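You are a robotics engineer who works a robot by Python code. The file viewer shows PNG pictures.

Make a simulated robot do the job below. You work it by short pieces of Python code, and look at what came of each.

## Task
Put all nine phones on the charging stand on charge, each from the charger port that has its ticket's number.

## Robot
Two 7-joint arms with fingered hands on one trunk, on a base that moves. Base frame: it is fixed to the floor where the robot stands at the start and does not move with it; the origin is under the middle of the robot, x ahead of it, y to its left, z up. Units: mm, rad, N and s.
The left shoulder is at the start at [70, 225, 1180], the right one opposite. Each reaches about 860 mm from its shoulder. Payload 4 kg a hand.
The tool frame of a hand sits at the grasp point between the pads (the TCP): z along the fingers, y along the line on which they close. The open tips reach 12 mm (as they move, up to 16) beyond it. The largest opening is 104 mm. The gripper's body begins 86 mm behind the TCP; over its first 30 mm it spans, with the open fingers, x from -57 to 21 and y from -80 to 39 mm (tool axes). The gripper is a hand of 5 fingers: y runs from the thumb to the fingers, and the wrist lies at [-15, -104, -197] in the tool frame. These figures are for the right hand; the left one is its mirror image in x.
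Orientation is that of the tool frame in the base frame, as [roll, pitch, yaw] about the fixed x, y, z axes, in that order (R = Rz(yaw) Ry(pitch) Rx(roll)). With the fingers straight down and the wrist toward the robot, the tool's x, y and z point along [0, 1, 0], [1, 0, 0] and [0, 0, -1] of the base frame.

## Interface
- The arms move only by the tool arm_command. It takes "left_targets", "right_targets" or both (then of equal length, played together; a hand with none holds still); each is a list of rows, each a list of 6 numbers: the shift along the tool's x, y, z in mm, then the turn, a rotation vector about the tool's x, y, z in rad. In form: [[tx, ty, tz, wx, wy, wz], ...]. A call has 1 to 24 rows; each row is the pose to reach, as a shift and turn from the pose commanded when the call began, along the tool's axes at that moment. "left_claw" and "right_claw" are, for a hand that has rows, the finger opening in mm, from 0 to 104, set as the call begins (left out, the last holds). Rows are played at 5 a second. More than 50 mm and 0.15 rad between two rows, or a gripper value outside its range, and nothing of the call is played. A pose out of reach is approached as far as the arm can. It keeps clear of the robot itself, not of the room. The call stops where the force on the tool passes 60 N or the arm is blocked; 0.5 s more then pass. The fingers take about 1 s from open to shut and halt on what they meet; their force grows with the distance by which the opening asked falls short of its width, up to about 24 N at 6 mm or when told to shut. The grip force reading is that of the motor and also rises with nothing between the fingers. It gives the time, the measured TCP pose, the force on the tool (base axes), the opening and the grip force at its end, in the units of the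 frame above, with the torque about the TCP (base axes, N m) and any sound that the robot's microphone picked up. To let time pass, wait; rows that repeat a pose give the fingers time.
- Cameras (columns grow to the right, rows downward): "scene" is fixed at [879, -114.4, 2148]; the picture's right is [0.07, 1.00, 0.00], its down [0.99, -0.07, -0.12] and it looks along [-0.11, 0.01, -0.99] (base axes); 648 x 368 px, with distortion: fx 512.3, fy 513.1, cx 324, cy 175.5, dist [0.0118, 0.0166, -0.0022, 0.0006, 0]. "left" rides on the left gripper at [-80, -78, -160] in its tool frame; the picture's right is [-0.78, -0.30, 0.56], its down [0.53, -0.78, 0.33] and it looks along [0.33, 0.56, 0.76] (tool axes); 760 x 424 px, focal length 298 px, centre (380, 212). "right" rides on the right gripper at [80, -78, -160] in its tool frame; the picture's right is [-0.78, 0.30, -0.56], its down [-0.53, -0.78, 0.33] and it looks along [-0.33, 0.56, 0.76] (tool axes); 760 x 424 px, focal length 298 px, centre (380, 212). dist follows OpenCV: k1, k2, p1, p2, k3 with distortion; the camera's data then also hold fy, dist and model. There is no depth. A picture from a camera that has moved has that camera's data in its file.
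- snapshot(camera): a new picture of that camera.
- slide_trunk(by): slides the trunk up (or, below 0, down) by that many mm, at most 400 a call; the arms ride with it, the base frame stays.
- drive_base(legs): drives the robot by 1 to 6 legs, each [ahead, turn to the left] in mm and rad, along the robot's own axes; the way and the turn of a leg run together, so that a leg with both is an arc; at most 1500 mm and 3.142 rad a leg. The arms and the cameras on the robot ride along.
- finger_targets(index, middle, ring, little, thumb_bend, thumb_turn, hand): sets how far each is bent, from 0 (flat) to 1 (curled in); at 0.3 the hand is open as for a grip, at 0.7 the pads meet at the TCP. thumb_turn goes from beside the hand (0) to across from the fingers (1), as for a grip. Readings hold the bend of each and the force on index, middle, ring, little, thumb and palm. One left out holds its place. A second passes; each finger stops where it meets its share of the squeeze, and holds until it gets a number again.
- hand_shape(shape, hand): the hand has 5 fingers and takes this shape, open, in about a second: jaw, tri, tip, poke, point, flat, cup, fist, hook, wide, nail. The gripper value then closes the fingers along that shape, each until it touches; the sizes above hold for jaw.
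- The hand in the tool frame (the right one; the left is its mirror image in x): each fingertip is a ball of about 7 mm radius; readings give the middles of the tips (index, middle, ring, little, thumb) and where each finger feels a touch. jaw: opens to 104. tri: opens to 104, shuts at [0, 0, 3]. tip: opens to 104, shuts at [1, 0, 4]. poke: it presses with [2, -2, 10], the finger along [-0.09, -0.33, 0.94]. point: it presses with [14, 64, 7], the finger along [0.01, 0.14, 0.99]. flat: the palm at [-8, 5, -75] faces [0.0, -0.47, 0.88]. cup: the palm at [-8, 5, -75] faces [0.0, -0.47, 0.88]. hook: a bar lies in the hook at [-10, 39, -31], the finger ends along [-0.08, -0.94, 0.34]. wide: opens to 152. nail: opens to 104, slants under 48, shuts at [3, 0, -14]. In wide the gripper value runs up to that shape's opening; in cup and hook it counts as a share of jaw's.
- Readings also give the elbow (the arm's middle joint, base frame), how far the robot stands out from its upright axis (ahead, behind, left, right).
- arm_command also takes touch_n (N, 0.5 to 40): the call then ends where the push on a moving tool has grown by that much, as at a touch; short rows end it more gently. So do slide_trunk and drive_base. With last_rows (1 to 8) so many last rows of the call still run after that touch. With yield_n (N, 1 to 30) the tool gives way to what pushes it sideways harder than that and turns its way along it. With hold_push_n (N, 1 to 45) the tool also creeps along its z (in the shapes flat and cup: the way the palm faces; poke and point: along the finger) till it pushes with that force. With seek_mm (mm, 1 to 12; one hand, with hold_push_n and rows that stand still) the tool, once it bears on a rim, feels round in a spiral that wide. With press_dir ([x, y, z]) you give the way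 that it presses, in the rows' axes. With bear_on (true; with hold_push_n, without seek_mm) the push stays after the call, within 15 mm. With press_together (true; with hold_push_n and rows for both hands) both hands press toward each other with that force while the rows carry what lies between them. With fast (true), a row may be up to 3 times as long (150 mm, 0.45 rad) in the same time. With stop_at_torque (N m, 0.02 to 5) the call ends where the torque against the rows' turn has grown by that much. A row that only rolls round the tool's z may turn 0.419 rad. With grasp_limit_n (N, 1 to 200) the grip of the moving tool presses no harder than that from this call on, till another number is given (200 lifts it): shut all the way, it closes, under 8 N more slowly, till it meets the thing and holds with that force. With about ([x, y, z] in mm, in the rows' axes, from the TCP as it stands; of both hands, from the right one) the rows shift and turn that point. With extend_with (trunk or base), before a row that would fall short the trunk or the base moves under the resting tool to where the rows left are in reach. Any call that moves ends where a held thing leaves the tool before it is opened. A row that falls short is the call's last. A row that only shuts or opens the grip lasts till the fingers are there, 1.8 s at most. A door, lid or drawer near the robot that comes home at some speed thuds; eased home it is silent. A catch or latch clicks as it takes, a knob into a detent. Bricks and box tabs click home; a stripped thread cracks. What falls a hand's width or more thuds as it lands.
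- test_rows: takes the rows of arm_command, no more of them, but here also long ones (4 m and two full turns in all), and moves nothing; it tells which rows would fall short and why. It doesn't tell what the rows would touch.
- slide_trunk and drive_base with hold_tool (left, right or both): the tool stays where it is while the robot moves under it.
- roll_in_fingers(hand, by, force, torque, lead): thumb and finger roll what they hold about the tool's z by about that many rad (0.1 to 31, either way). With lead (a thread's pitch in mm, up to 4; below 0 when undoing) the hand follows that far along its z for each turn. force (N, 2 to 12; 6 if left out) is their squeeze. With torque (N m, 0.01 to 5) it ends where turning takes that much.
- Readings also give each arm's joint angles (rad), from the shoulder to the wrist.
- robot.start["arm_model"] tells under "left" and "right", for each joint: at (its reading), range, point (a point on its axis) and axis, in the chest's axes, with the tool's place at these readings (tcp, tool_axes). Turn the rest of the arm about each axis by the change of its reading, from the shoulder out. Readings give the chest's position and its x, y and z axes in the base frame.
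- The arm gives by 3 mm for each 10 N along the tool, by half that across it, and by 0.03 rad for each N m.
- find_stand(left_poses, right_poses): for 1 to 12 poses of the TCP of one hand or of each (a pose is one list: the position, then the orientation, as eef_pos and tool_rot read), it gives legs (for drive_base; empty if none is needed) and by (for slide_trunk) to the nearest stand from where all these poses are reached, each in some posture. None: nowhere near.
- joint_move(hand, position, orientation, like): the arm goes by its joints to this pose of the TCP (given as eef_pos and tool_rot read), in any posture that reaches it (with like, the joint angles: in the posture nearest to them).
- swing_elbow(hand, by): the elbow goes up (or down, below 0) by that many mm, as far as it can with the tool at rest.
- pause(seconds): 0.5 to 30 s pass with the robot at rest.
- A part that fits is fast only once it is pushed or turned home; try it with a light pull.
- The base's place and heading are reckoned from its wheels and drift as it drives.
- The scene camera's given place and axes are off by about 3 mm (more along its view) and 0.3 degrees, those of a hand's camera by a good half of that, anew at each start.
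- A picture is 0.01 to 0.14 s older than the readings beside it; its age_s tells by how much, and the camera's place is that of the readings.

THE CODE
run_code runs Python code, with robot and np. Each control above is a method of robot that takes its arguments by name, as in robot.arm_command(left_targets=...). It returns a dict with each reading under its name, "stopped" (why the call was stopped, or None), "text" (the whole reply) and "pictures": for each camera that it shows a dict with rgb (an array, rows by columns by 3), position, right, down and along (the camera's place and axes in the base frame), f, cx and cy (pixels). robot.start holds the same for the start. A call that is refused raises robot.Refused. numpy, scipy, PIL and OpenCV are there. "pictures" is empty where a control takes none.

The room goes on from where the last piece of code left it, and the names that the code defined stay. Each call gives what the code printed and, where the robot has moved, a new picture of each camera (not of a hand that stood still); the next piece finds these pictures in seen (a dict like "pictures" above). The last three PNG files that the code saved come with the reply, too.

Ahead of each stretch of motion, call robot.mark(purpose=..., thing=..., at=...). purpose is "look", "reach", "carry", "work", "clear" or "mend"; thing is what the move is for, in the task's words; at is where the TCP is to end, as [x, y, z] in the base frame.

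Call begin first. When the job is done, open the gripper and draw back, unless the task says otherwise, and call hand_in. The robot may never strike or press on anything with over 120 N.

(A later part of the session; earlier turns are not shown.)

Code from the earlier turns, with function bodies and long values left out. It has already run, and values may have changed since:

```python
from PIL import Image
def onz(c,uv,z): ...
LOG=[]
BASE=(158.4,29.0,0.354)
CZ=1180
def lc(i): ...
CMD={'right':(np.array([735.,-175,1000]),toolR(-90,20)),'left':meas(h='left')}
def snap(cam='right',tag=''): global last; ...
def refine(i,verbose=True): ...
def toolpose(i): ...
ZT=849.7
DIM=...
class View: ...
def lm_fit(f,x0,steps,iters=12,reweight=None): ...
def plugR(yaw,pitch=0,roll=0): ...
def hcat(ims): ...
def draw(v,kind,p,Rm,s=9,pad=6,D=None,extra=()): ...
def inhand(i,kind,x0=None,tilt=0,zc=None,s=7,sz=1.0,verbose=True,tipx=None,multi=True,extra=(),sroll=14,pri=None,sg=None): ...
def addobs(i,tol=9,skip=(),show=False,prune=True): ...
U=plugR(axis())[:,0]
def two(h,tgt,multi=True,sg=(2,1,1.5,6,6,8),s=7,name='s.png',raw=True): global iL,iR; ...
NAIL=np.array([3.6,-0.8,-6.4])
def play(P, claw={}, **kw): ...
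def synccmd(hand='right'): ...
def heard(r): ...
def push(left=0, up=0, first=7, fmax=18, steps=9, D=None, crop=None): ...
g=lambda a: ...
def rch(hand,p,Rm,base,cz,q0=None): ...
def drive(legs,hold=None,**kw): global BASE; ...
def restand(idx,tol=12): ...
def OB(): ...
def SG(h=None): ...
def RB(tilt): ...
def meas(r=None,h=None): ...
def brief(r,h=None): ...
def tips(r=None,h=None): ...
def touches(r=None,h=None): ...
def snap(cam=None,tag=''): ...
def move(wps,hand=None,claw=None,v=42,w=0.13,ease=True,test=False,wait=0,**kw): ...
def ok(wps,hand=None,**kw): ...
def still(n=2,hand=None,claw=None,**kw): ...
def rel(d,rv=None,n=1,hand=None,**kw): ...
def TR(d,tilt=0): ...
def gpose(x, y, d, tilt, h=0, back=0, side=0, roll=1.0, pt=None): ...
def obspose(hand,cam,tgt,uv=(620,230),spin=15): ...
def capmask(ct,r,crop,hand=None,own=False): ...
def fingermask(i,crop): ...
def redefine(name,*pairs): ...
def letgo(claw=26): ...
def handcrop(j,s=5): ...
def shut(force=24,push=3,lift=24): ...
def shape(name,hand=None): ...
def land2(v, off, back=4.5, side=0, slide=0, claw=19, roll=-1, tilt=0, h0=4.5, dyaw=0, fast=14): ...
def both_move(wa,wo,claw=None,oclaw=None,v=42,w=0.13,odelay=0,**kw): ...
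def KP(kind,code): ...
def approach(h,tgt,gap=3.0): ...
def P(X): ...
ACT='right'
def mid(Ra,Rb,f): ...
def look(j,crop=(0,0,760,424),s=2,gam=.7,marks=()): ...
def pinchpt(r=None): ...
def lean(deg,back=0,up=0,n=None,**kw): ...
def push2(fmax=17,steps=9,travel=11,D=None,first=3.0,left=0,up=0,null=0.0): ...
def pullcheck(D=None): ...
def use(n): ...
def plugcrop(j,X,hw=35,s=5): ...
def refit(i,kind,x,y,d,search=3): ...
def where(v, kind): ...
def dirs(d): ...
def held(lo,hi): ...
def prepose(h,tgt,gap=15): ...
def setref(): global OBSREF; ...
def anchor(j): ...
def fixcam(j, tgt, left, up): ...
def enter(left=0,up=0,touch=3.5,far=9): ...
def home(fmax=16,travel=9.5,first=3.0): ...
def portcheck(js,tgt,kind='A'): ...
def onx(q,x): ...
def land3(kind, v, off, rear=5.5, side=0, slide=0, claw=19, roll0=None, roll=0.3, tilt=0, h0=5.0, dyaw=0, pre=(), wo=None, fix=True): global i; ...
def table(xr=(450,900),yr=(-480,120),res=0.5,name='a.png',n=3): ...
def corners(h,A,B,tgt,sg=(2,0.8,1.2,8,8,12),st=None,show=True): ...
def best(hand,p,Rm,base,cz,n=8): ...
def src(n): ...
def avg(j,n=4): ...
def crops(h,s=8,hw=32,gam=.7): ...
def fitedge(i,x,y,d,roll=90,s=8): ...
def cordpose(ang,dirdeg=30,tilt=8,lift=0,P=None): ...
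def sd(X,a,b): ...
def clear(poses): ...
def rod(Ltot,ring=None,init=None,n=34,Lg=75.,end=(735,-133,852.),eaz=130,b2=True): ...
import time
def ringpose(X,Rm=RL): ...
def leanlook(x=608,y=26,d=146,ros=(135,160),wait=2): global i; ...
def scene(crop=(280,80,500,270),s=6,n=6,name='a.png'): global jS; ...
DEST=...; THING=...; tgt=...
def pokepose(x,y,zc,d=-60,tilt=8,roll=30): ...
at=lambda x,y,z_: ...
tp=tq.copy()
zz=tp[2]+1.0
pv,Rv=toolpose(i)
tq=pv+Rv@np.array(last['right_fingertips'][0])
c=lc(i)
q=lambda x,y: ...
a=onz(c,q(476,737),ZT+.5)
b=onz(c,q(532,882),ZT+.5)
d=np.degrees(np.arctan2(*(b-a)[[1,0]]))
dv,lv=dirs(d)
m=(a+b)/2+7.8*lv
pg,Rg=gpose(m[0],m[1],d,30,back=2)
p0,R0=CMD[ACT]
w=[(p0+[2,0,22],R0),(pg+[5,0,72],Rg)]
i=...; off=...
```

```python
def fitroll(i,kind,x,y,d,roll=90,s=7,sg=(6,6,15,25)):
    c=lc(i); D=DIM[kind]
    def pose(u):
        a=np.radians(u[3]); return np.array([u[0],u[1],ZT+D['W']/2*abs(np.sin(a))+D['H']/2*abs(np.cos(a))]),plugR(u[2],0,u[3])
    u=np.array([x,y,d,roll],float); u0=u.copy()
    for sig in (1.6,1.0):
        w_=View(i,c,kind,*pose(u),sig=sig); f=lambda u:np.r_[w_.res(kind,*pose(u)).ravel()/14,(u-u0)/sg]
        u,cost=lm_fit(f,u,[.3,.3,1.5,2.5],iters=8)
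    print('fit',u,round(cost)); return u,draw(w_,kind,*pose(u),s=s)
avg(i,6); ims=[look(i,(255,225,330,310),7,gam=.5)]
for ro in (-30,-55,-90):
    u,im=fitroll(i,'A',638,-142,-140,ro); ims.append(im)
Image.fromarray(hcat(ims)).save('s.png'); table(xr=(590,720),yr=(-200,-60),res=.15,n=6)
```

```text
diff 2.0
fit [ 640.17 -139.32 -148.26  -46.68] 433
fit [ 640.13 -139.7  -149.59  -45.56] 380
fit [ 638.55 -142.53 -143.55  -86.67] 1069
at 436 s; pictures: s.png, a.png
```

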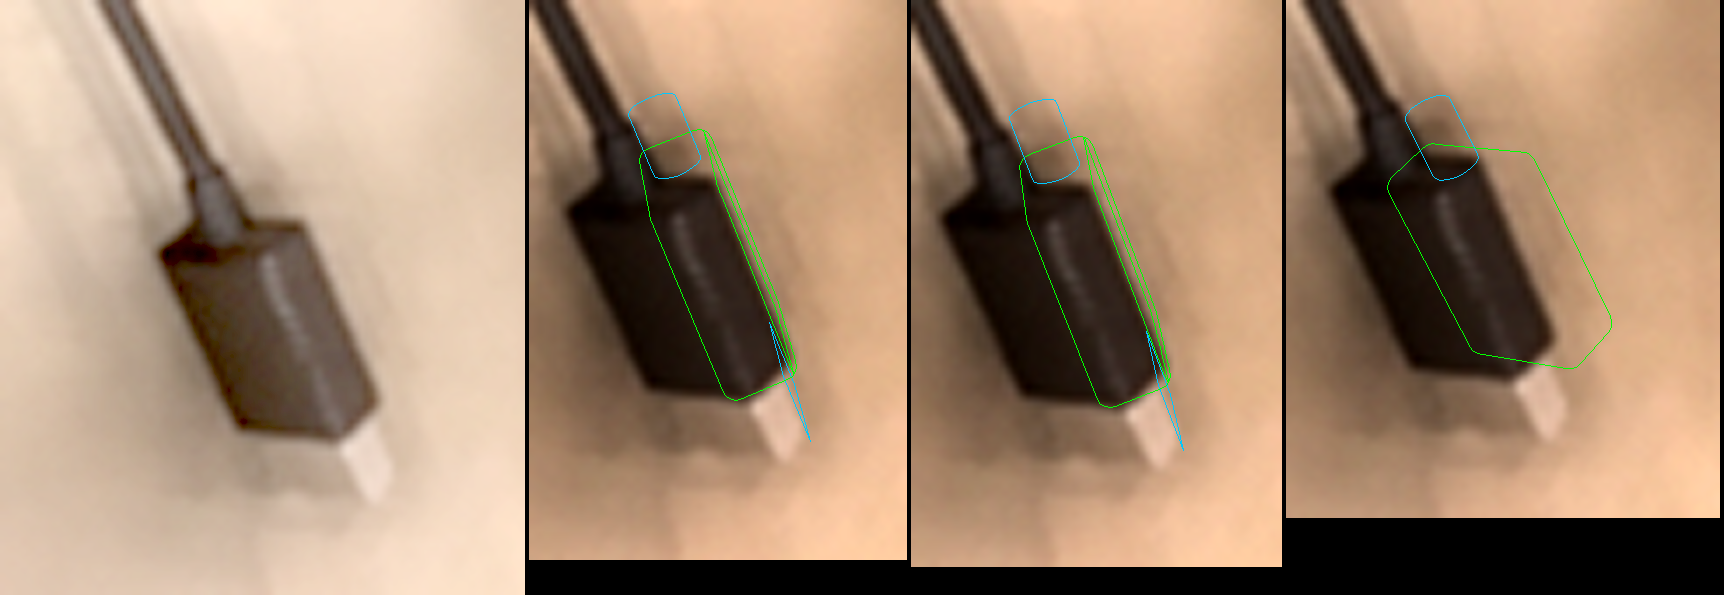

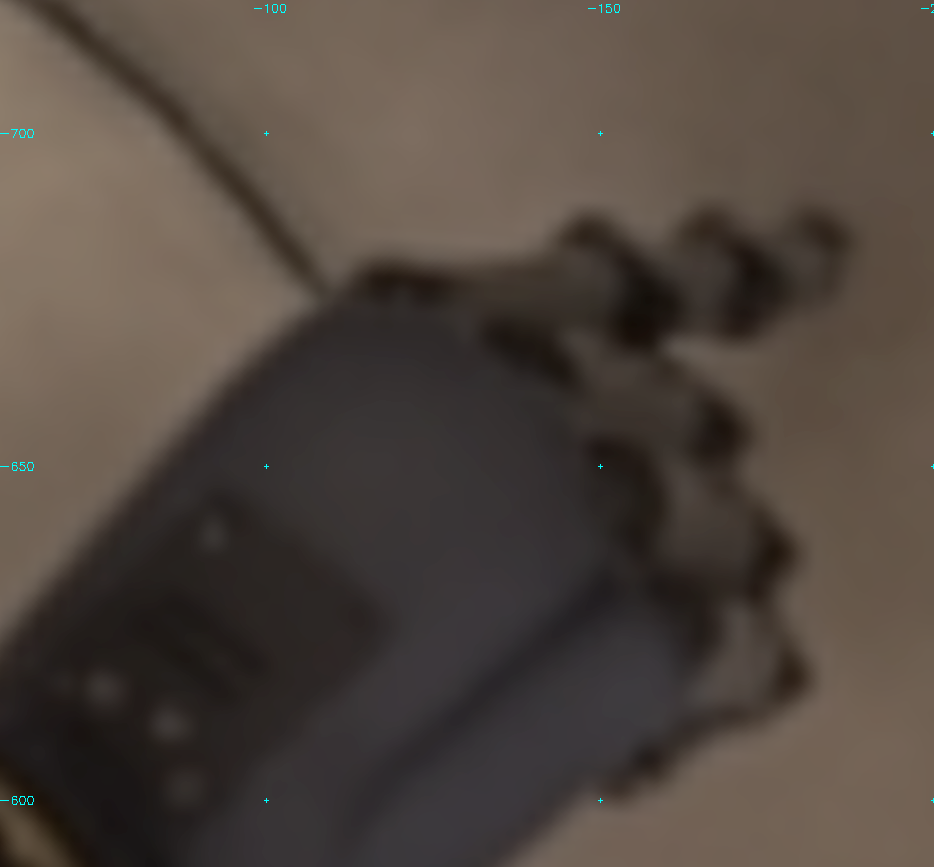

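```python
c=lc(i); q=lambda x,y:np.array([255+(x+.5)/7-.5,225+(y+.5)/7-.5])
A_=[onz(c,q(*a),ZT+z_) for a,z_ in (((160,255),.4),((240,428),.4),((302,222),15.4),((378,405),15.4))]; print(np.round(A_,1))
d=np.degrees(np.arctan2(*((A_[1]-A_[0]+A_[3]-A_[2])[[1,0]]))); m=np.mean(A_,0)
u,im=fitroll(i,'A',m[0],m[1],d,-90,sg=(3,3,8,8)); m=u[:2]; d=u[2]; dv,lv=dirs(d)
tl=28; back=DIM['A']['L']/2-5.8-8*np.sin(np.radians(tl))
pg,Rg=gpose(m[0],m[1],d,tl,back=back-2,side=7,roll=.3); pg[:2]-=off[:2]
print(rch('right',pg,Rg,BASE,CZ,np.array(last['right_joint angles'])),(pg+Rg@[80,-78,-160]).round())
w=[(pg+[0,0,45],Rg),(pg+[0,0,24],Rg)]
if ok(w+[(pg+[0,0,9],Rg),(pg+12*lv,Rg)]):
    r=move(w,claw=26,v=16); tips(); i=snap(); addobs(i); refine(i); avg(i,3)
    u,im2=fitroll(i,'A',*u,sg=(3,3,8,8)); where(u[:3],'A'); Image.fromarray(hcat([im,im2])).save('s.png')
```

```text
[[ 645.4 -126.9  850.1]
 [ 627.1 -138.7  850.1]
 [ 649.1 -130.8  865.1]
 [ 630.2 -142.7  865.1]]
fit [ 638.35 -134.47 -146.63  -83.84] 292
e0 j4=1.7 m0.15(j6) ely-137 [715.   0. 949.]
r t 437.5  pos [638.4, -144.0, 869.1] F [0.6, -0.5, -0.2] w 30.1 ff 0.2 0.0
tips [  2.   21.8 -14.3] [  2.1 -23.5 -15.2]
diff 0.87
fit [ 638.19 -134.12 -146.85  -89.58] 185
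pads from rear, side, height [ 7.7  6.6 31.4]
at 437 s; pictures: scene, right, s.png
```

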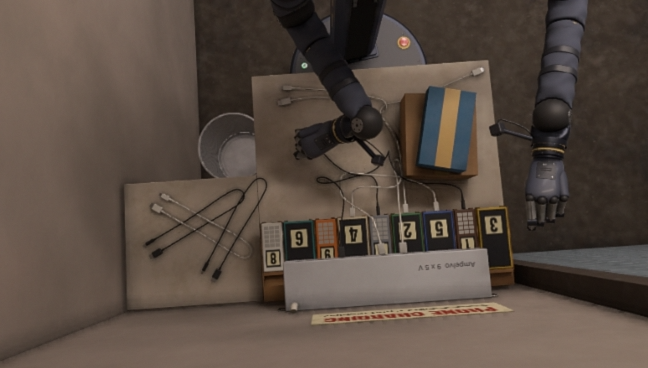

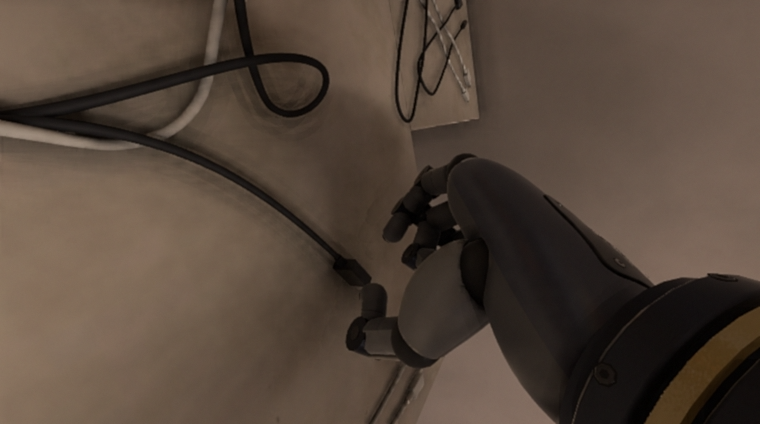

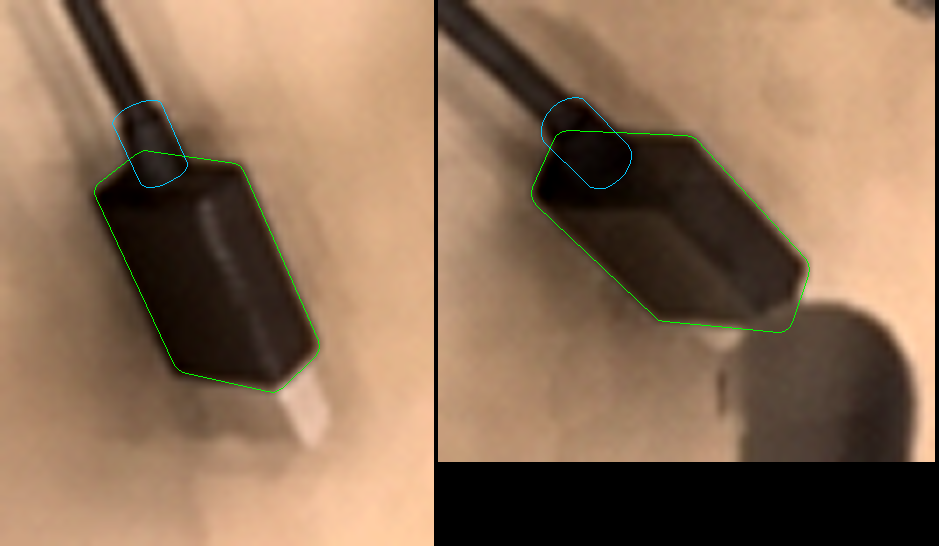

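```python
robot.mark(purpose='work',thing='tip the USB-A plug flat',at=(CMD[ACT][0]+15*lv+[0,0,-14]).round().tolist())
p0,R0=CMD[ACT]
w=[(p0+[0,0,-11],R0),(p0+3*lv+[0,0,-12.5],R0),(p0+10*lv+[0,0,-13],R0),(p0+17*lv+[0,0,-14.5],R0)]
if ok(w):
    r=move(w,v=5,ease=False,touch_n=3); touches(); time.sleep(1.5)
    i=snap(); addobs(i); refine(i); avg(i,3); mm=u[:2]+11.6*lv[:2]
    u2,im2=fitroll(i,'A',mm[0],mm[1],u[2],-180,sg=(3,3,8,25)); where(u2[:3],'A'); Image.fromarray(hcat([look(i,(325,215,425,315),6,gam=.55),im2])).save('s.png')
```

```text
r t 439.2  pos [646.8, -160.6, 854.9] F [-0.4, 0.1, 0.5] w 25.7 ff 0.0 0.0
touch None
diff 1.6
fit [ 648.08 -145.6  -133.47 -185.82] 301
pads from rear, side, height [13.7  9.3 17.5]
at 439 s; pictures: scene, right, s.png
```

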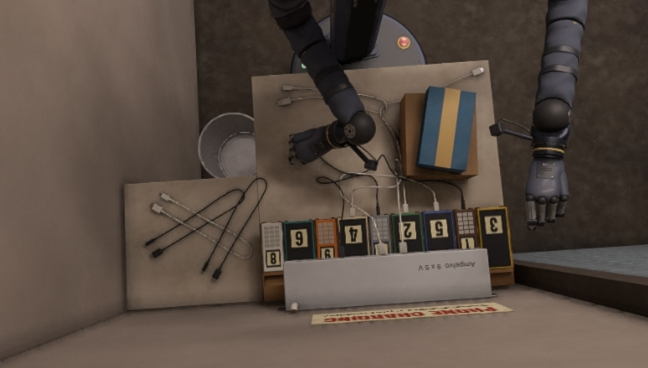

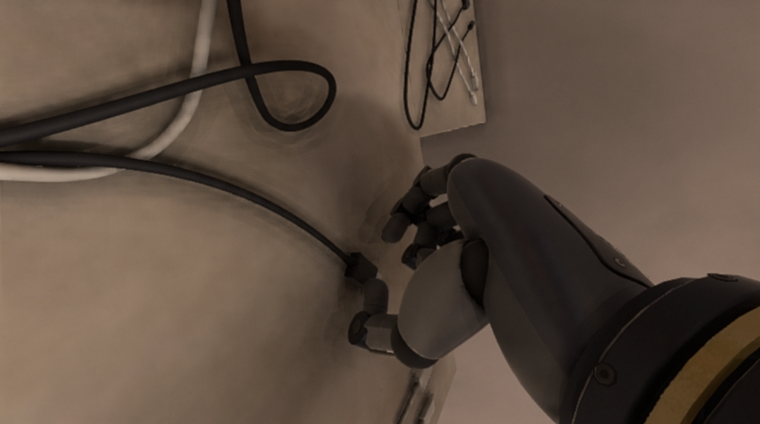

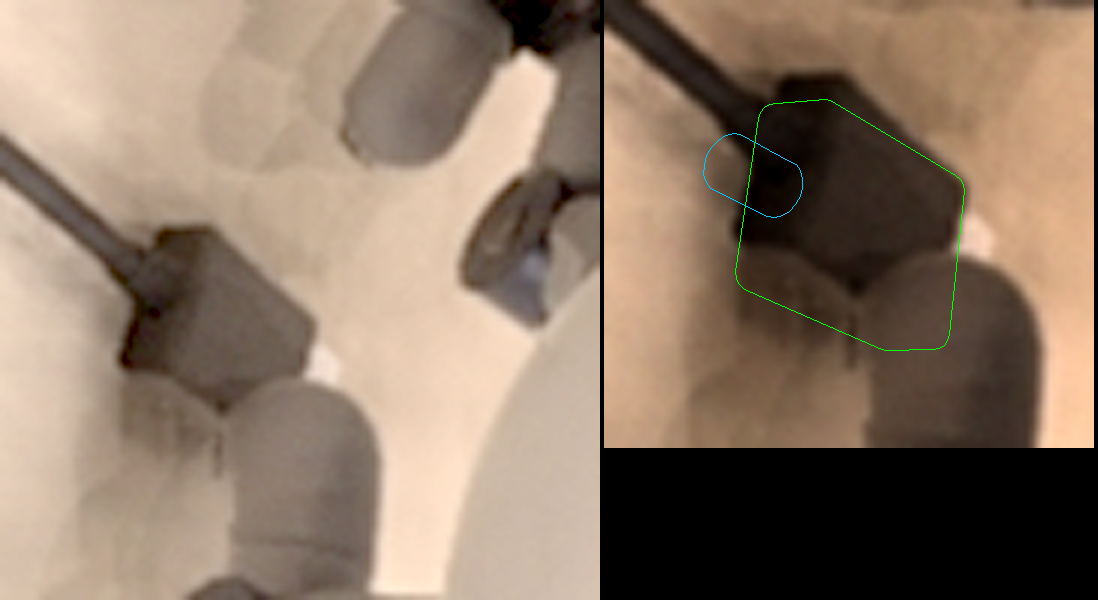

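```python
c=lc(i); q=lambda x,y:np.array([325+(x+.5)/6-.5,215+(y+.5)/6-.5])
A_=[onz(c,q(*a),ZT+z_) for a,z_ in (((160,232),.4),((123,365),.4),((213,228),7.3),((315,322),7.3))]; print(np.round(A_,1))
d=np.degrees(np.arctan2(*((A_[3]-A_[2])[[1,0]]))); dv,lv=dirs(d); m=(A_[2]+A_[3])/2-7.6*lv; print(m,d)
v,off,im=refit(i,'A',m[0],m[1],d,search=1); where(v,'A')
u2,im2=fitroll(i,'A',m[0],m[1],d,0,sg=(1.5,1.5,4,10)); where(u2[:3],'A'); Image.fromarray(hcat([im,im2])).save('s.png')
```

```text
[[ 661.4 -146.1  850.1]
 [ 652.2 -135.9  850.1]
 [ 662.2 -145.6  857. ]
 [ 645.3 -159.   857. ]]
[ 649.01 -146.38  857.  ] -141.51363493522595
plug [ 648.9  -147.19 -141.78] off [ 0.29  0.75 -0.15]
pads from rear, side, height [12.   7.8 17.5]
fit [ 649.19 -146.7  -141.57   -3.92] 134
pads from rear, side, height [12.6  8.  17.5]
at 439 s; pictures: s.png
```

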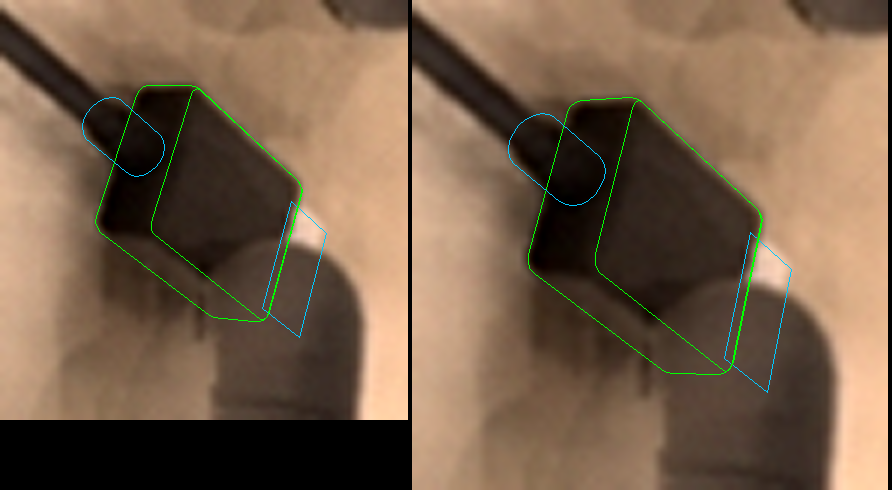

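```python
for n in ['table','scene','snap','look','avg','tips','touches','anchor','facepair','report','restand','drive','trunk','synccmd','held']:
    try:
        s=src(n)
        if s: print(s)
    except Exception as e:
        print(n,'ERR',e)
j=snap('right'); Image.fromarray(LOG[j]['c']['rgb']).save('a.png')
j2=snap('left'); Image.fromarray(LOG[j2]['c']['rgb']).save('b.png')
c=robot.snapshot(camera='scene'); Image.fromarray(c['pictures']['scene']['rgb']).resize((1296,736),Image.BICUBIC).save('c.png')
print(v,off,CMD['right'][0],meas()[0])
```

```text
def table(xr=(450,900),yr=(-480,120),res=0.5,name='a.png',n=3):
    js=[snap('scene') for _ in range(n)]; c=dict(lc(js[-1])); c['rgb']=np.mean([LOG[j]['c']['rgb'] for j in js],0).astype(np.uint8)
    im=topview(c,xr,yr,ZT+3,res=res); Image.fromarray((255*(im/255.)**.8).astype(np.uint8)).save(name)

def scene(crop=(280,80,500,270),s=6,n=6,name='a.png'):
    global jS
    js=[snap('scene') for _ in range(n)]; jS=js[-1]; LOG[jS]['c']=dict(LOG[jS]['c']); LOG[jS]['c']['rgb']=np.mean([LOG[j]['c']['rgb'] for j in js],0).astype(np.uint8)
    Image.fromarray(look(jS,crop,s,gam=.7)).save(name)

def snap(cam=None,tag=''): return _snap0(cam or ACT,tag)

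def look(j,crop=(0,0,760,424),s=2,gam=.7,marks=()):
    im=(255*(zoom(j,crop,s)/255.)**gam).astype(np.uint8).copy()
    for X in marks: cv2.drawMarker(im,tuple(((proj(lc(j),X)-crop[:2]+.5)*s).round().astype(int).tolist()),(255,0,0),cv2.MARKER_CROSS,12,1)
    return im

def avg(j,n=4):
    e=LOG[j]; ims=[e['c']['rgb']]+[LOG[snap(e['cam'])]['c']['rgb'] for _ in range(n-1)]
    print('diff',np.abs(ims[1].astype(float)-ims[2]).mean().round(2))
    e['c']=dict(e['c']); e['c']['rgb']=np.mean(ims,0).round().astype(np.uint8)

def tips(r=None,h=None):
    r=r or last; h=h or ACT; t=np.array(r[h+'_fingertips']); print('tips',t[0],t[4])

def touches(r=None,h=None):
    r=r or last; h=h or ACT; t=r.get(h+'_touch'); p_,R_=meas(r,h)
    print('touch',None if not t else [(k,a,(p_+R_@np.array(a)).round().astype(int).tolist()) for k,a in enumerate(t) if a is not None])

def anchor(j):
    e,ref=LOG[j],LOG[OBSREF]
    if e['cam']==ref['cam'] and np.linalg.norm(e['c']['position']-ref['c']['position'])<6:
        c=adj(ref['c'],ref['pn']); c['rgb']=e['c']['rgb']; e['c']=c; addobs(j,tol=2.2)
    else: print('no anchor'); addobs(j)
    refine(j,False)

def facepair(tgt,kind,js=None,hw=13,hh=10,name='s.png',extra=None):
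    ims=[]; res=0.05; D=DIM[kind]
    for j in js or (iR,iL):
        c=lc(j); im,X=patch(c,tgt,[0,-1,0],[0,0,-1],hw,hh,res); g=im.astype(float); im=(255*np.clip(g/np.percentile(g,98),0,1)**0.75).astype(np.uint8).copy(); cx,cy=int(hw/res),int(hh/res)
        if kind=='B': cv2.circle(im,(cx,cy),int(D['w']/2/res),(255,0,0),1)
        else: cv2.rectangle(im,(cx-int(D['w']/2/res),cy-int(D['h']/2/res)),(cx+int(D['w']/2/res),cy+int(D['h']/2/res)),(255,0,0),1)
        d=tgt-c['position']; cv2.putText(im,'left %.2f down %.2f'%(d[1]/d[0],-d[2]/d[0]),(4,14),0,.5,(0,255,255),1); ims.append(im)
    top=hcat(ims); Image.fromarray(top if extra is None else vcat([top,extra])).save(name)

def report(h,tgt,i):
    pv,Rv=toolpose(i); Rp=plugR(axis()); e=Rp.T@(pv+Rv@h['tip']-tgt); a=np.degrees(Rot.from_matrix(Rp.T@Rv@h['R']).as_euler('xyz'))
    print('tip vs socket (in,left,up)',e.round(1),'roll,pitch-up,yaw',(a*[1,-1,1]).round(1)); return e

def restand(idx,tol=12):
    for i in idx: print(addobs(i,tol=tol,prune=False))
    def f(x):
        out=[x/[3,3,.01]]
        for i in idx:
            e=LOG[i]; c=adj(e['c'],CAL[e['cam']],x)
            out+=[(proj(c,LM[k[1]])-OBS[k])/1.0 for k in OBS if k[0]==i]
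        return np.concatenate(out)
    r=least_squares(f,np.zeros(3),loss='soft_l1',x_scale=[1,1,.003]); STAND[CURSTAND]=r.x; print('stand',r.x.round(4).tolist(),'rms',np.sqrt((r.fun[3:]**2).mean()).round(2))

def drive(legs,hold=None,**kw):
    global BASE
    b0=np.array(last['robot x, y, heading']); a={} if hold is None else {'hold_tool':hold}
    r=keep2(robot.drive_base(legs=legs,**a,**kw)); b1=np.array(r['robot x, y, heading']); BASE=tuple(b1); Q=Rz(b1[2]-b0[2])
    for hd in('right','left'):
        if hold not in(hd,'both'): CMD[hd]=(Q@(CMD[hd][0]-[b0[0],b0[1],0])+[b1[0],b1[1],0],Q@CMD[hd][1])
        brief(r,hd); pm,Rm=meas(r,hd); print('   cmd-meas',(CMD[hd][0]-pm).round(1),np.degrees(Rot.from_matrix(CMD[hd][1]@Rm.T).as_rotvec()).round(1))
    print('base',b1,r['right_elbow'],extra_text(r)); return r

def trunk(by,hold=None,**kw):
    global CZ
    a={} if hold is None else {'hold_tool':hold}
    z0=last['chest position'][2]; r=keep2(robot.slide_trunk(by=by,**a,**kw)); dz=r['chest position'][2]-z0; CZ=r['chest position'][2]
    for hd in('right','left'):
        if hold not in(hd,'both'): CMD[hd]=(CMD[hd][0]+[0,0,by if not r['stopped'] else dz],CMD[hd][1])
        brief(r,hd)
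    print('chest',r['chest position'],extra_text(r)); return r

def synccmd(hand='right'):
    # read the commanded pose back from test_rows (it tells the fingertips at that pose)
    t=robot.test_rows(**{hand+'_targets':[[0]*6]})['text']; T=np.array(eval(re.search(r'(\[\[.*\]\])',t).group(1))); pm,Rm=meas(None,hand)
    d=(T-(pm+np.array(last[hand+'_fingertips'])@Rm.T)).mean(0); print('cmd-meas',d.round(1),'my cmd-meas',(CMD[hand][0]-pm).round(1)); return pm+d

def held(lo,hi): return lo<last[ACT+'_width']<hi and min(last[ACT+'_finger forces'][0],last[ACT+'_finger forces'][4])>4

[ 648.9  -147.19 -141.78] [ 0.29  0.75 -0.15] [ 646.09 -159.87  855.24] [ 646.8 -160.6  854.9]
at 439 s; pictures: a.png, b.png, c.png
```

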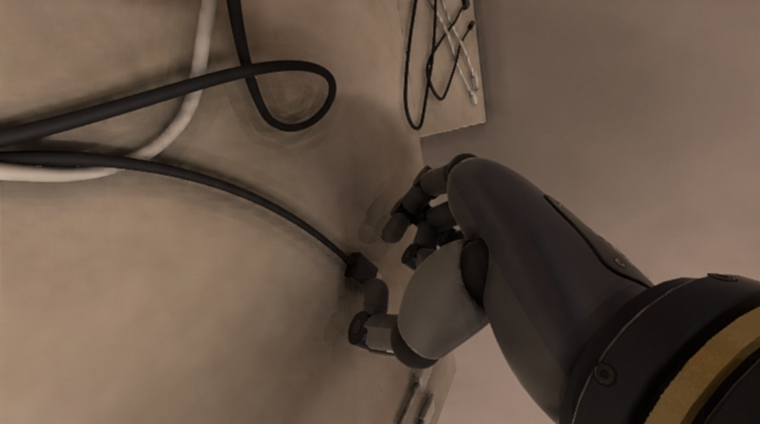

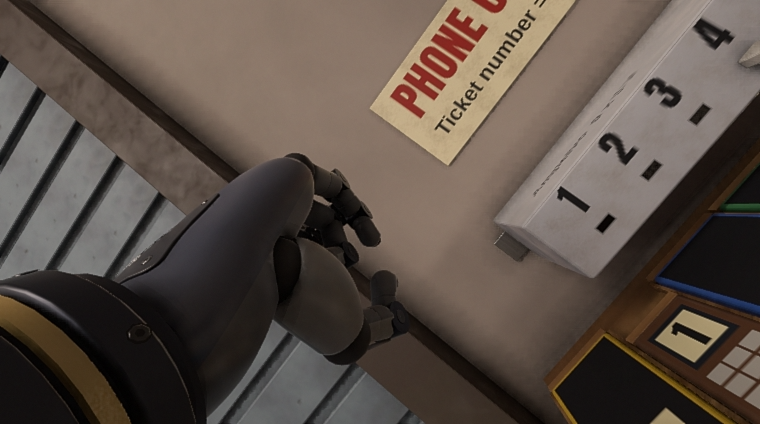

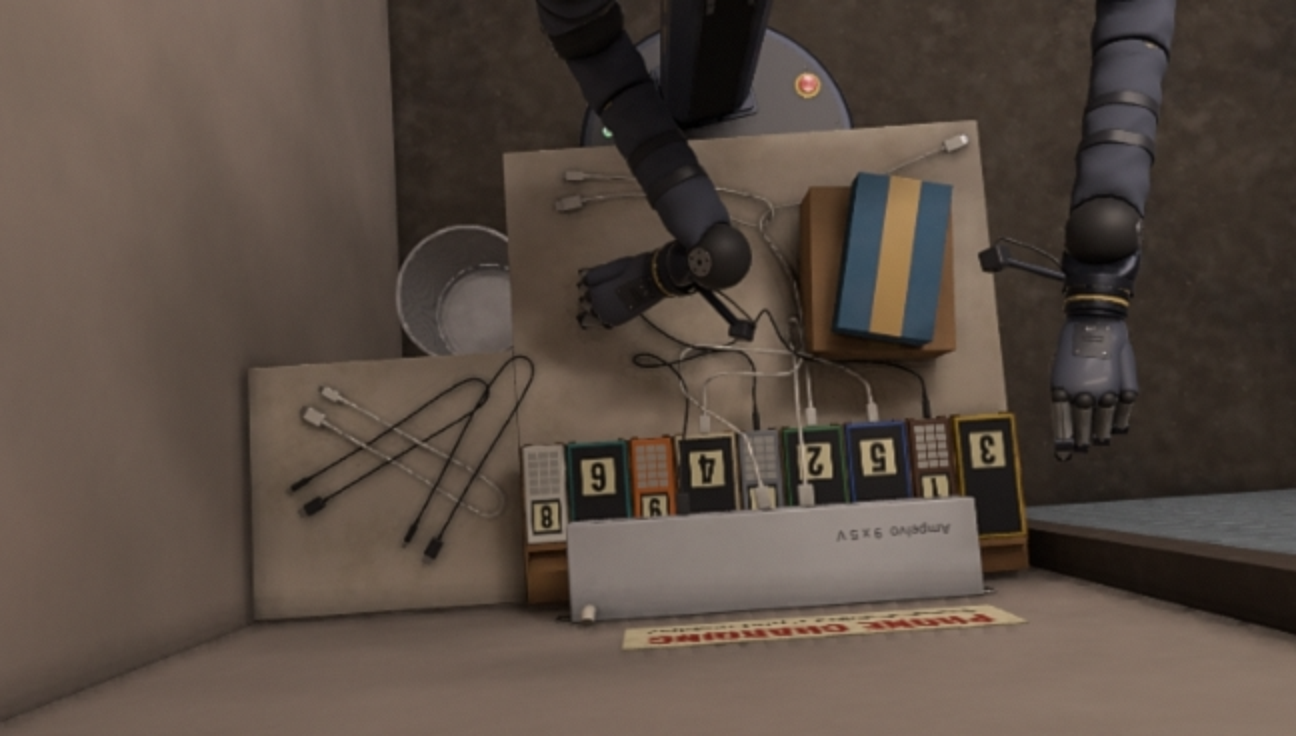

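```python
i=snap(); addobs(i); refine(i,False); v,off,im=refit(i,'A',*v,search=1.5); e=where(v,'A')
back=DIM['A']['L']/2-5.8-8*np.sin(np.radians(28))
pg,Rg=gpose(v[0],v[1],v[2],28,back=back,side=0,roll=0.3); pg[:2]-=off[:2]; dv,lv=dirs(v[2])
d=pg-CMD[ACT][0]; print(d,d@dv,d@lv, NAIL, pinchpt())
p0,R0=CMD[ACT]
W=[(p0+[0,0,2],R0),(np.r_[pg[:2],p0[2]+1.5],Rg),(pg+[0,0,4.5],Rg)]
print(ok(W))
Image.fromarray(im).save('s.png')
```

```text
plug [ 648.9  -147.19 -141.78] off [ 0.29  0.75 -0.15]
pads from rear, side, height [12.   7.8 17.5]
[ 0.01  8.91 -9.5 ] -5.521477326255035 -6.999190881620571 [ 3.6 -0.8 -6.4] [  2.45  -0.75 -15.05]
True
at 439 s; pictures: scene, s.png
```

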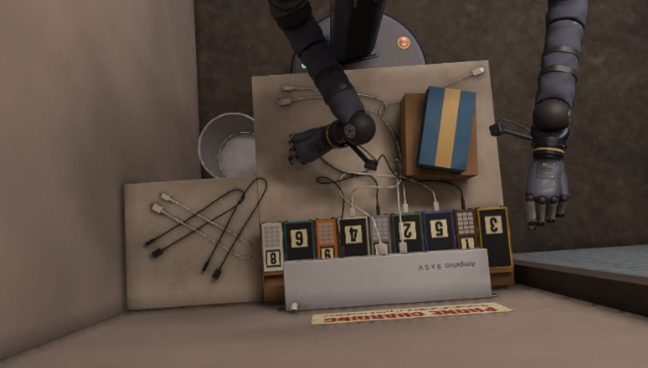

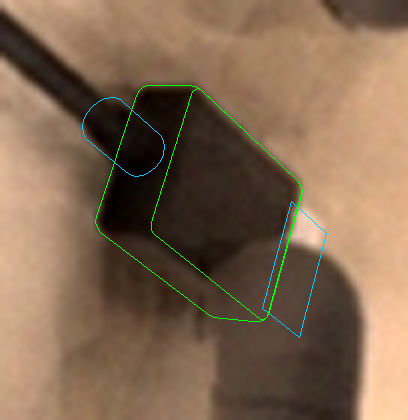

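```python
robot.mark(purpose='reach',thing=THING,at=pg.round(0).tolist()); print(THING,DEST,tgt)
pg=pg-0.6*dv-0.7*lv
W=[(p0+[0,0,1.5]+(pg-p0)*[.3,.3,0],mid(R0,Rg,.3)),(np.r_[pg[:2],p0[2]+0.5],Rg),(pg+[0,0,3],Rg),(pg+[0,0,-5],Rg)]
r=move(W,v=5,ease=False,touch_n=3.0,claw=23); tips(); touches()
i=snap(); addobs(i); refine(i,False); v,off,im=refit(i,'A',*v,search=1.5); e=where(v,'A')
print('hand dir',round(np.degrees(np.arctan2(*(-SG()*toolpose(i)[1][[1,0],0]))),1))
Image.fromarray(im).save('s.png')
```

```text
USB-A plug of the cable for phone 1 [901, 188, 988] [934.76 187.97 994.45]
r t 441.2 stopped in row 6 touch pos [645.3, -149.3, 847.1] F [0.4, -0.2, 0.6] w 22.7 ff 0.8 0.2
tips [  2.1  18.5 -14.3] [  1.8 -19.5 -14.8]
touch [(0, [5.9, 14.9, -6.4], [661, -156, 850])]
plug [ 650.51 -143.99 -140.99] off [ 0.27  3.71 -1.19]
pads from rear, side, height [ 8.  -1.2  8.1]
hand dir -142.3
at 441 s; pictures: scene, right, s.png
```

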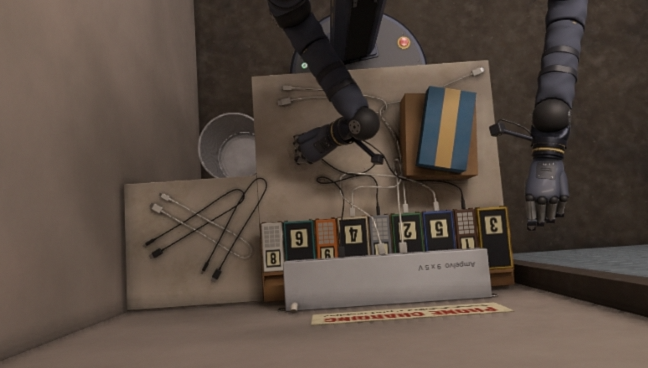

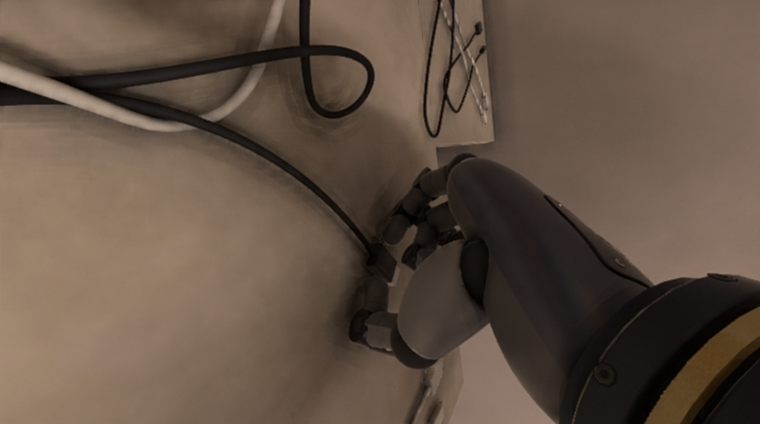

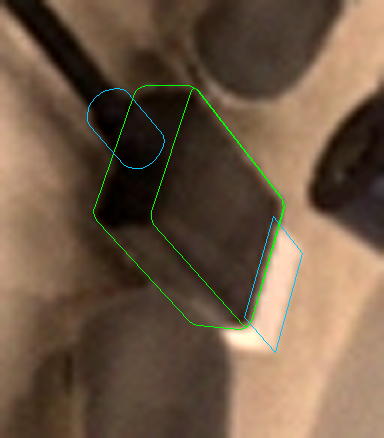

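```python
CMD[ACT]=(synccmd(ACT),meas(None,ACT)[1])
setref()
r=rel(-2.0*dv+0.8*lv+[0,0,0.6])
ic=shut(22,push=4)
h=inhand(ic,'A',tilt=28,x0=[-0.5,-.5,-7,0,0,0],pri=np.array([-0.5,-.5,-7,0,0,0.]),sg=[3,.8,1.5,6,6,8]); Image.fromarray(h['im']).save('t.png')
```

```text
cmd-meas [ 1.3 -0.6  0.3] my cmd-meas [ 0.8 -0.7  0. ]
pic 579 ['p1', 'p2', 'p3', 't1'] shift [1.7 1.3 0.2] rot [ 0.  -0.1  0.2] rms 0.33
r t 441.8  pos [647.7, -150.8, 847.8] F [0.8, 0.0, 0.2] w 22.5 ff 0.0 0.0
r t 442.3  pos [646.4, -150.3, 846.3] F [0.3, -0.4, 3.3] w 22.6 ff 2.0 0.7
r t 443.2  pos [647.9, -149.5, 847.7] F [0.0, -1.4, 1.9] w 14.8 ff 1.9 1.7
tips [  2.8  12.7 -13.9] [  2.3 -16.  -15.1]
r t 444.1  pos [647.6, -149.2, 847.8] F [-0.6, -0.6, 7.1] w 11.6 ff 19.9 19.0
tips [  3.6  12.7 -14.2] [  3.8 -13.5 -15.4]
r t 445.4  pos [647.4, -149.6, 869.4] F [0.2, 0.7, -1.4] w 10.1 ff 9.0 8.7
tips [  3.7  12.  -13. ] [  3.8 -13.5 -15.4]
touch [(0, [2.3, 6.8, -10.8], [657, -151, 878]), (4, [2.5, -8.8, -12.7], [648, -138, 879])]
inhand 582 [-2.   -1.   -5.34 -2.15  1.46  0.78] prior [-0.5 -0.5 -7. ] tip [-20.06  -1.76   3.68] cost 34
at 445 s; pictures: scene, right, s.png, t.png
```

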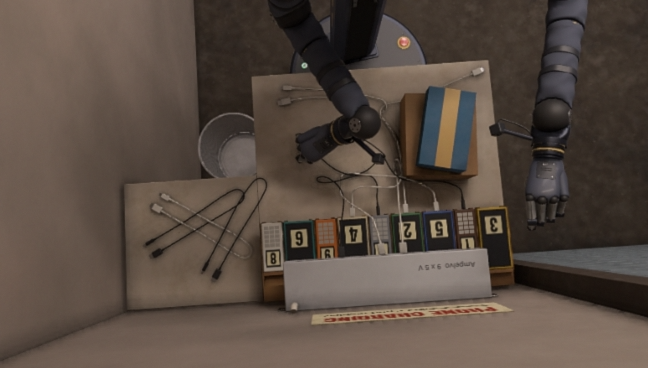

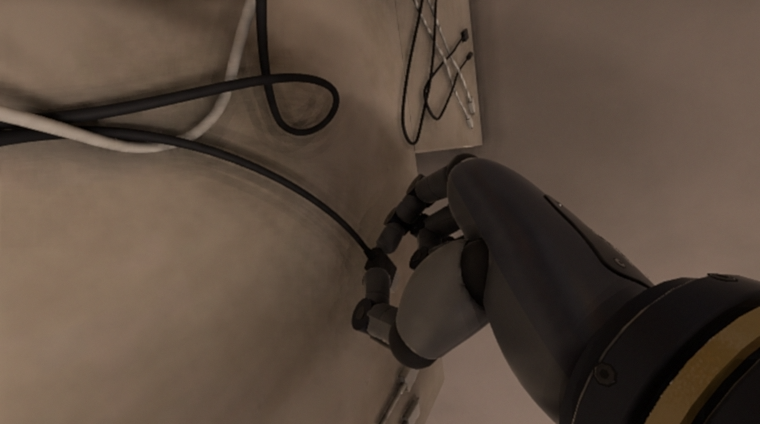

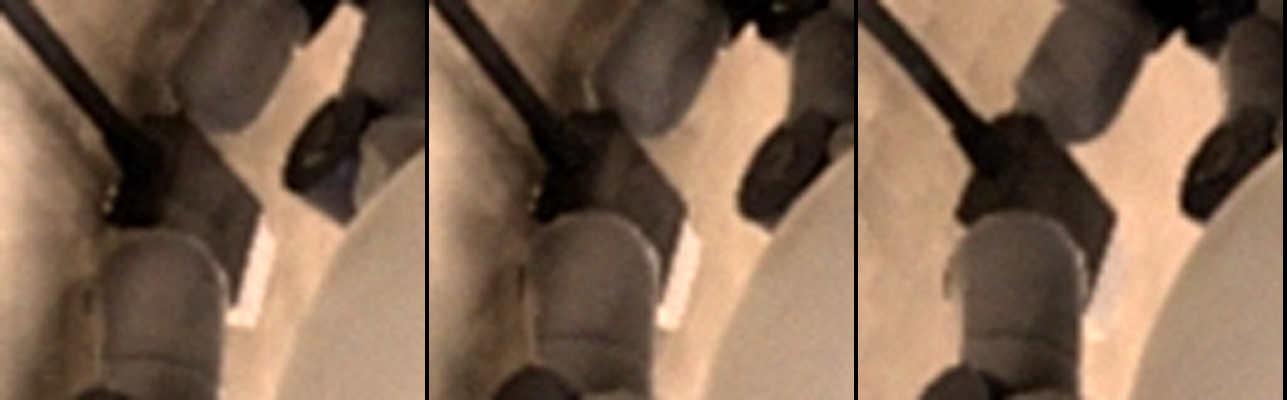

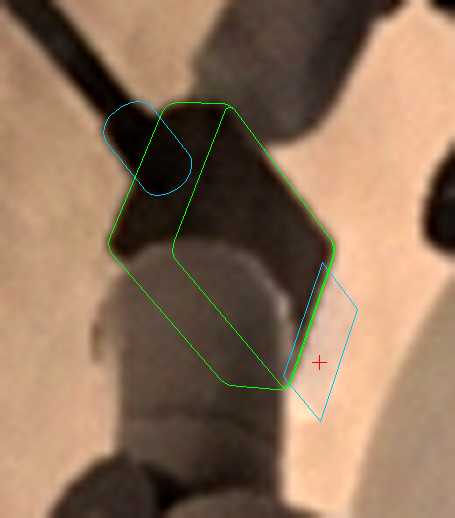

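```python
pp,Rp_=prepose(h,tgt,15); print(pp)
W1=[(np.array([660,-135,915.]),TR(-130,28)),(np.array([700,-70,985.]),TR(-85,28)),(np.array([775,40,1025.]),TR(-30,28))]
W2=[(np.array([835,140,1012.]),mid(TR(-30,28),Rp_,.8)),(pp-18*U+[0,-4,4],Rp_),(pp,Rp_)]
print(ok(W1+W2))
if ok(W1+W2):
    robot.mark(purpose='carry',thing=THING,at=pp.round(0).tolist())
    r=move(W1,v=34,w=0.13); tips(); print(held(8,13))
```

```text
[900.22 189.14 988.78]
True
r t 449.4  pos [775.8, 40.7, 1021.1] F [0.4, 0.3, -0.1] w 10.5 ff 8.8 8.4
tips [  4.1  11.6 -13.3] [  3.8 -13.5 -15.4]
True
at 449 s; pictures: scene, right
```

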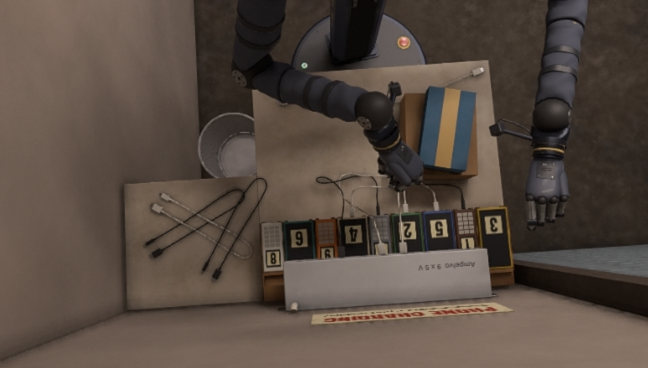

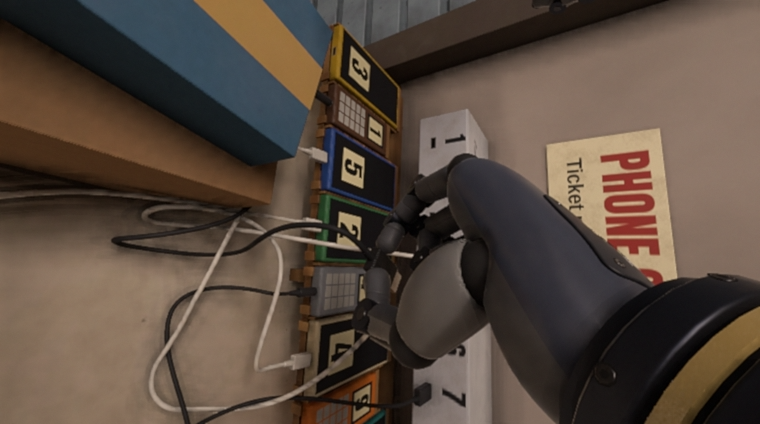

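```python
r=move(W2,v=30,w=0.13); tips(); print(held(8,13))
h=two(h,tgt)
```

```text
r t 451.5  pos [899.0, 190.6, 985.1] F [0.3, 0.5, -0.7] w 0.2 ff 14.9 15.3
tips [  5.6  -1.6 -19.8] [ -0.2 -15.1  -9.1]
False
fit2 [-1.63 -0.99 -8.92  1.09 -2.46 17.39] tip [-19.04  -0.61   1.31] cost 441
tip vs socket (in,left,up) [-16.4   3.7  -4.2] roll,pitch-up,yaw [17.3 -3.6  1.9]
['t5', 't3'] 2
at 452 s; pictures: scene, right, s.png
```

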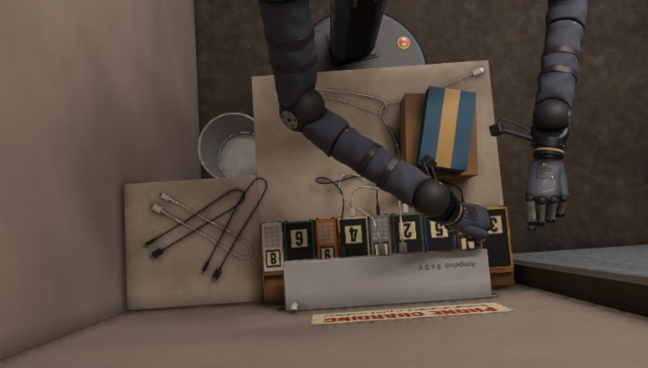

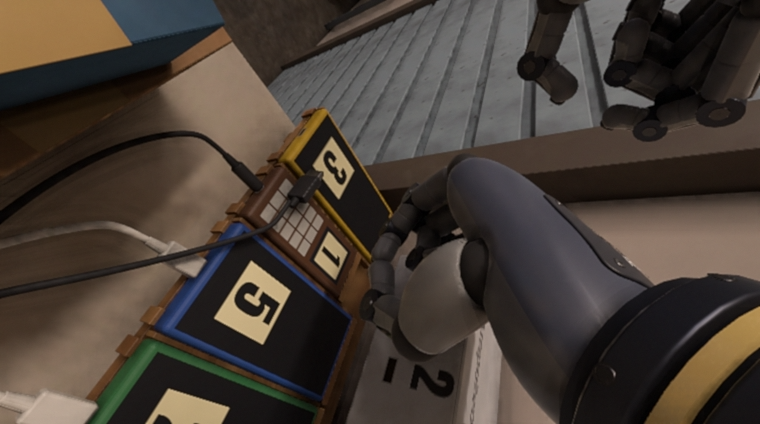

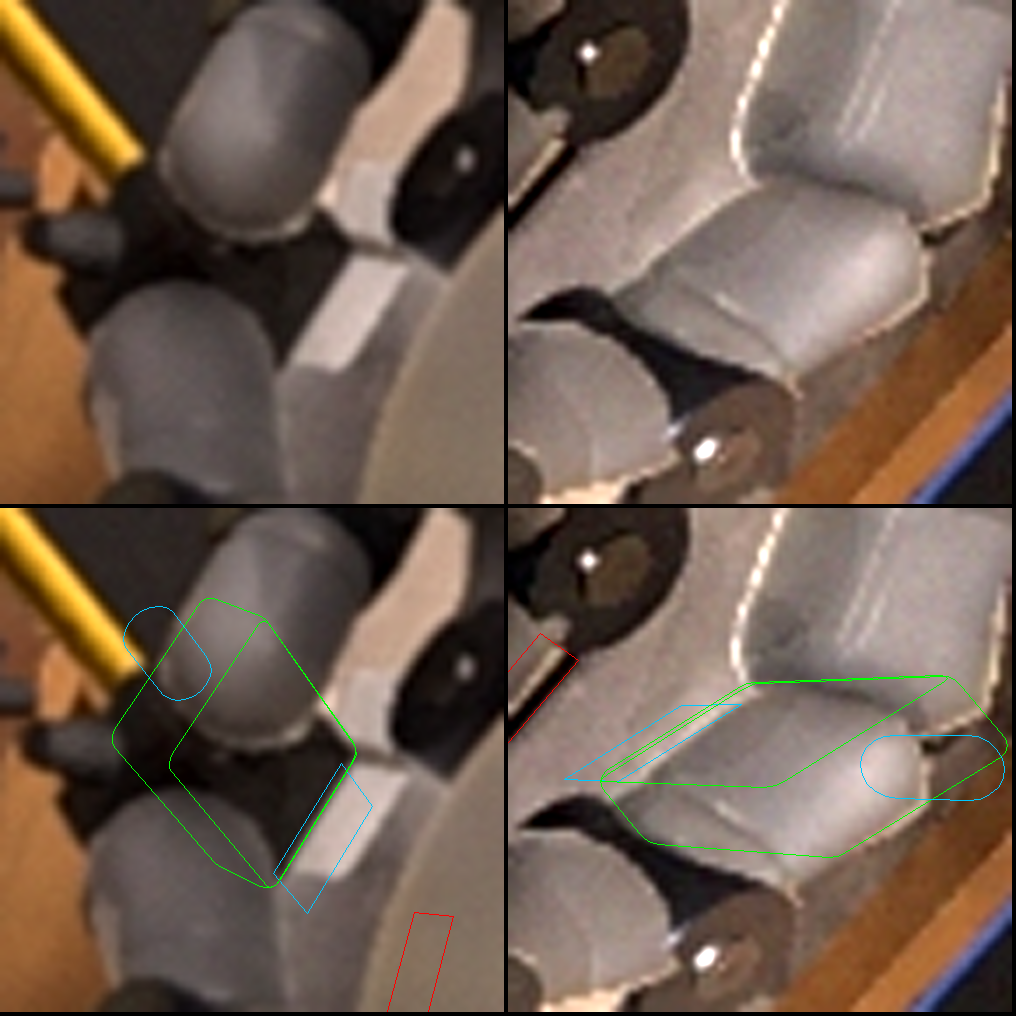

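```python
print(r['text'][:1500])
j=snap('right'); avg(j,3); Image.fromarray(look(j,(0,60,460,424),3,gam=.6)).save('b.png')
j2=snap('left'); avg(j2,3); Image.fromarray(look(j2,(380,100,760,424),3,gam=.6)).save('c.png')
scene((300,110,520,270),6)
```

```text
time: 451.5
left_eef_pos: [895.2, 297.9, 1097.9]
left_tool_rot: [2.188, -0.326, 1.347]
left_force: [-0.8, 0.1, -1.2]
left_wrist_torque: [0.01, 0.03, -0.01]
left_width: 18.4
left_grip_force: 0.0
left_shape: nail
left_bend: [0.72, 0.93, 0.95, 0.96, 0.5, 1.0]
left_finger forces: [0.1, 0.0, 0.0, 0.1, 0.1, 0.0]
left_fingertips: [[-2.7, 16.6, -14.4], [7.8, -3.7, -47.0], [25.0, -6.9, -55.5], [37.2, -7.3, -61.9], [-2.9, -17.6, -14.7]]
left_joint angles: [0.239, 0.499, -0.44, 1.784, -0.021, -0.202, 0.243]
left_elbow: [386.7, 443.6, 1085.2]
right_eef_pos: [899.0, 190.6, 985.1]
right_tool_rot: [-3.141, 0.466, -3.125]
right_force: [0.3, 0.5, -0.7]
right_wrist_torque: [0.01, -0.04, 0.03]
right_width: 0.2
right_grip_force: 5.6
right_shape: nail
right_bend: [0.8, 0.98, 1.0, 1.0, 0.5, 1.0]
right_finger forces: [14.9, 0.0, 0.1, 0.0, 15.3, 0.0]
right_fingertips: [[5.6, -1.6, -19.8], [-9.5, -4.0, -55.6], [-24.9, -5.4, -62.2], [-36.7, -6.8, -68.6], [-0.2, -15.1, -9.1]]
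right_touch: [[8.0, -5.4, -14.7], -, -, -, [4.5, -12.8, -1.9]]
right_joint angles: [0.731, 0.11, -0.817, 1.283, 0.712, -0.977, -0.88]
right_elbow: [621.7, -144.8, 1129.3]
right joints allow a turn about the tool's z of: [0.873, -1.396]
trunk travel left (down, up): [-861.0, 79.0]
robot x, y, heading: [287.9, 50.6, 0.158]
stands out: [659.0, 270.0, 453.0, 324.0]
chest position: [289.8, 50.2, 1366.5]
chest axes: [[0.988, 0.1544, -0.0001], [-0.1544, 0.988, -0.0002], [0.0, 0.0002, 1.0]]
diff 4.19
diff 6.44
at 452 s; pictures: b.png, c.png, a.png
```

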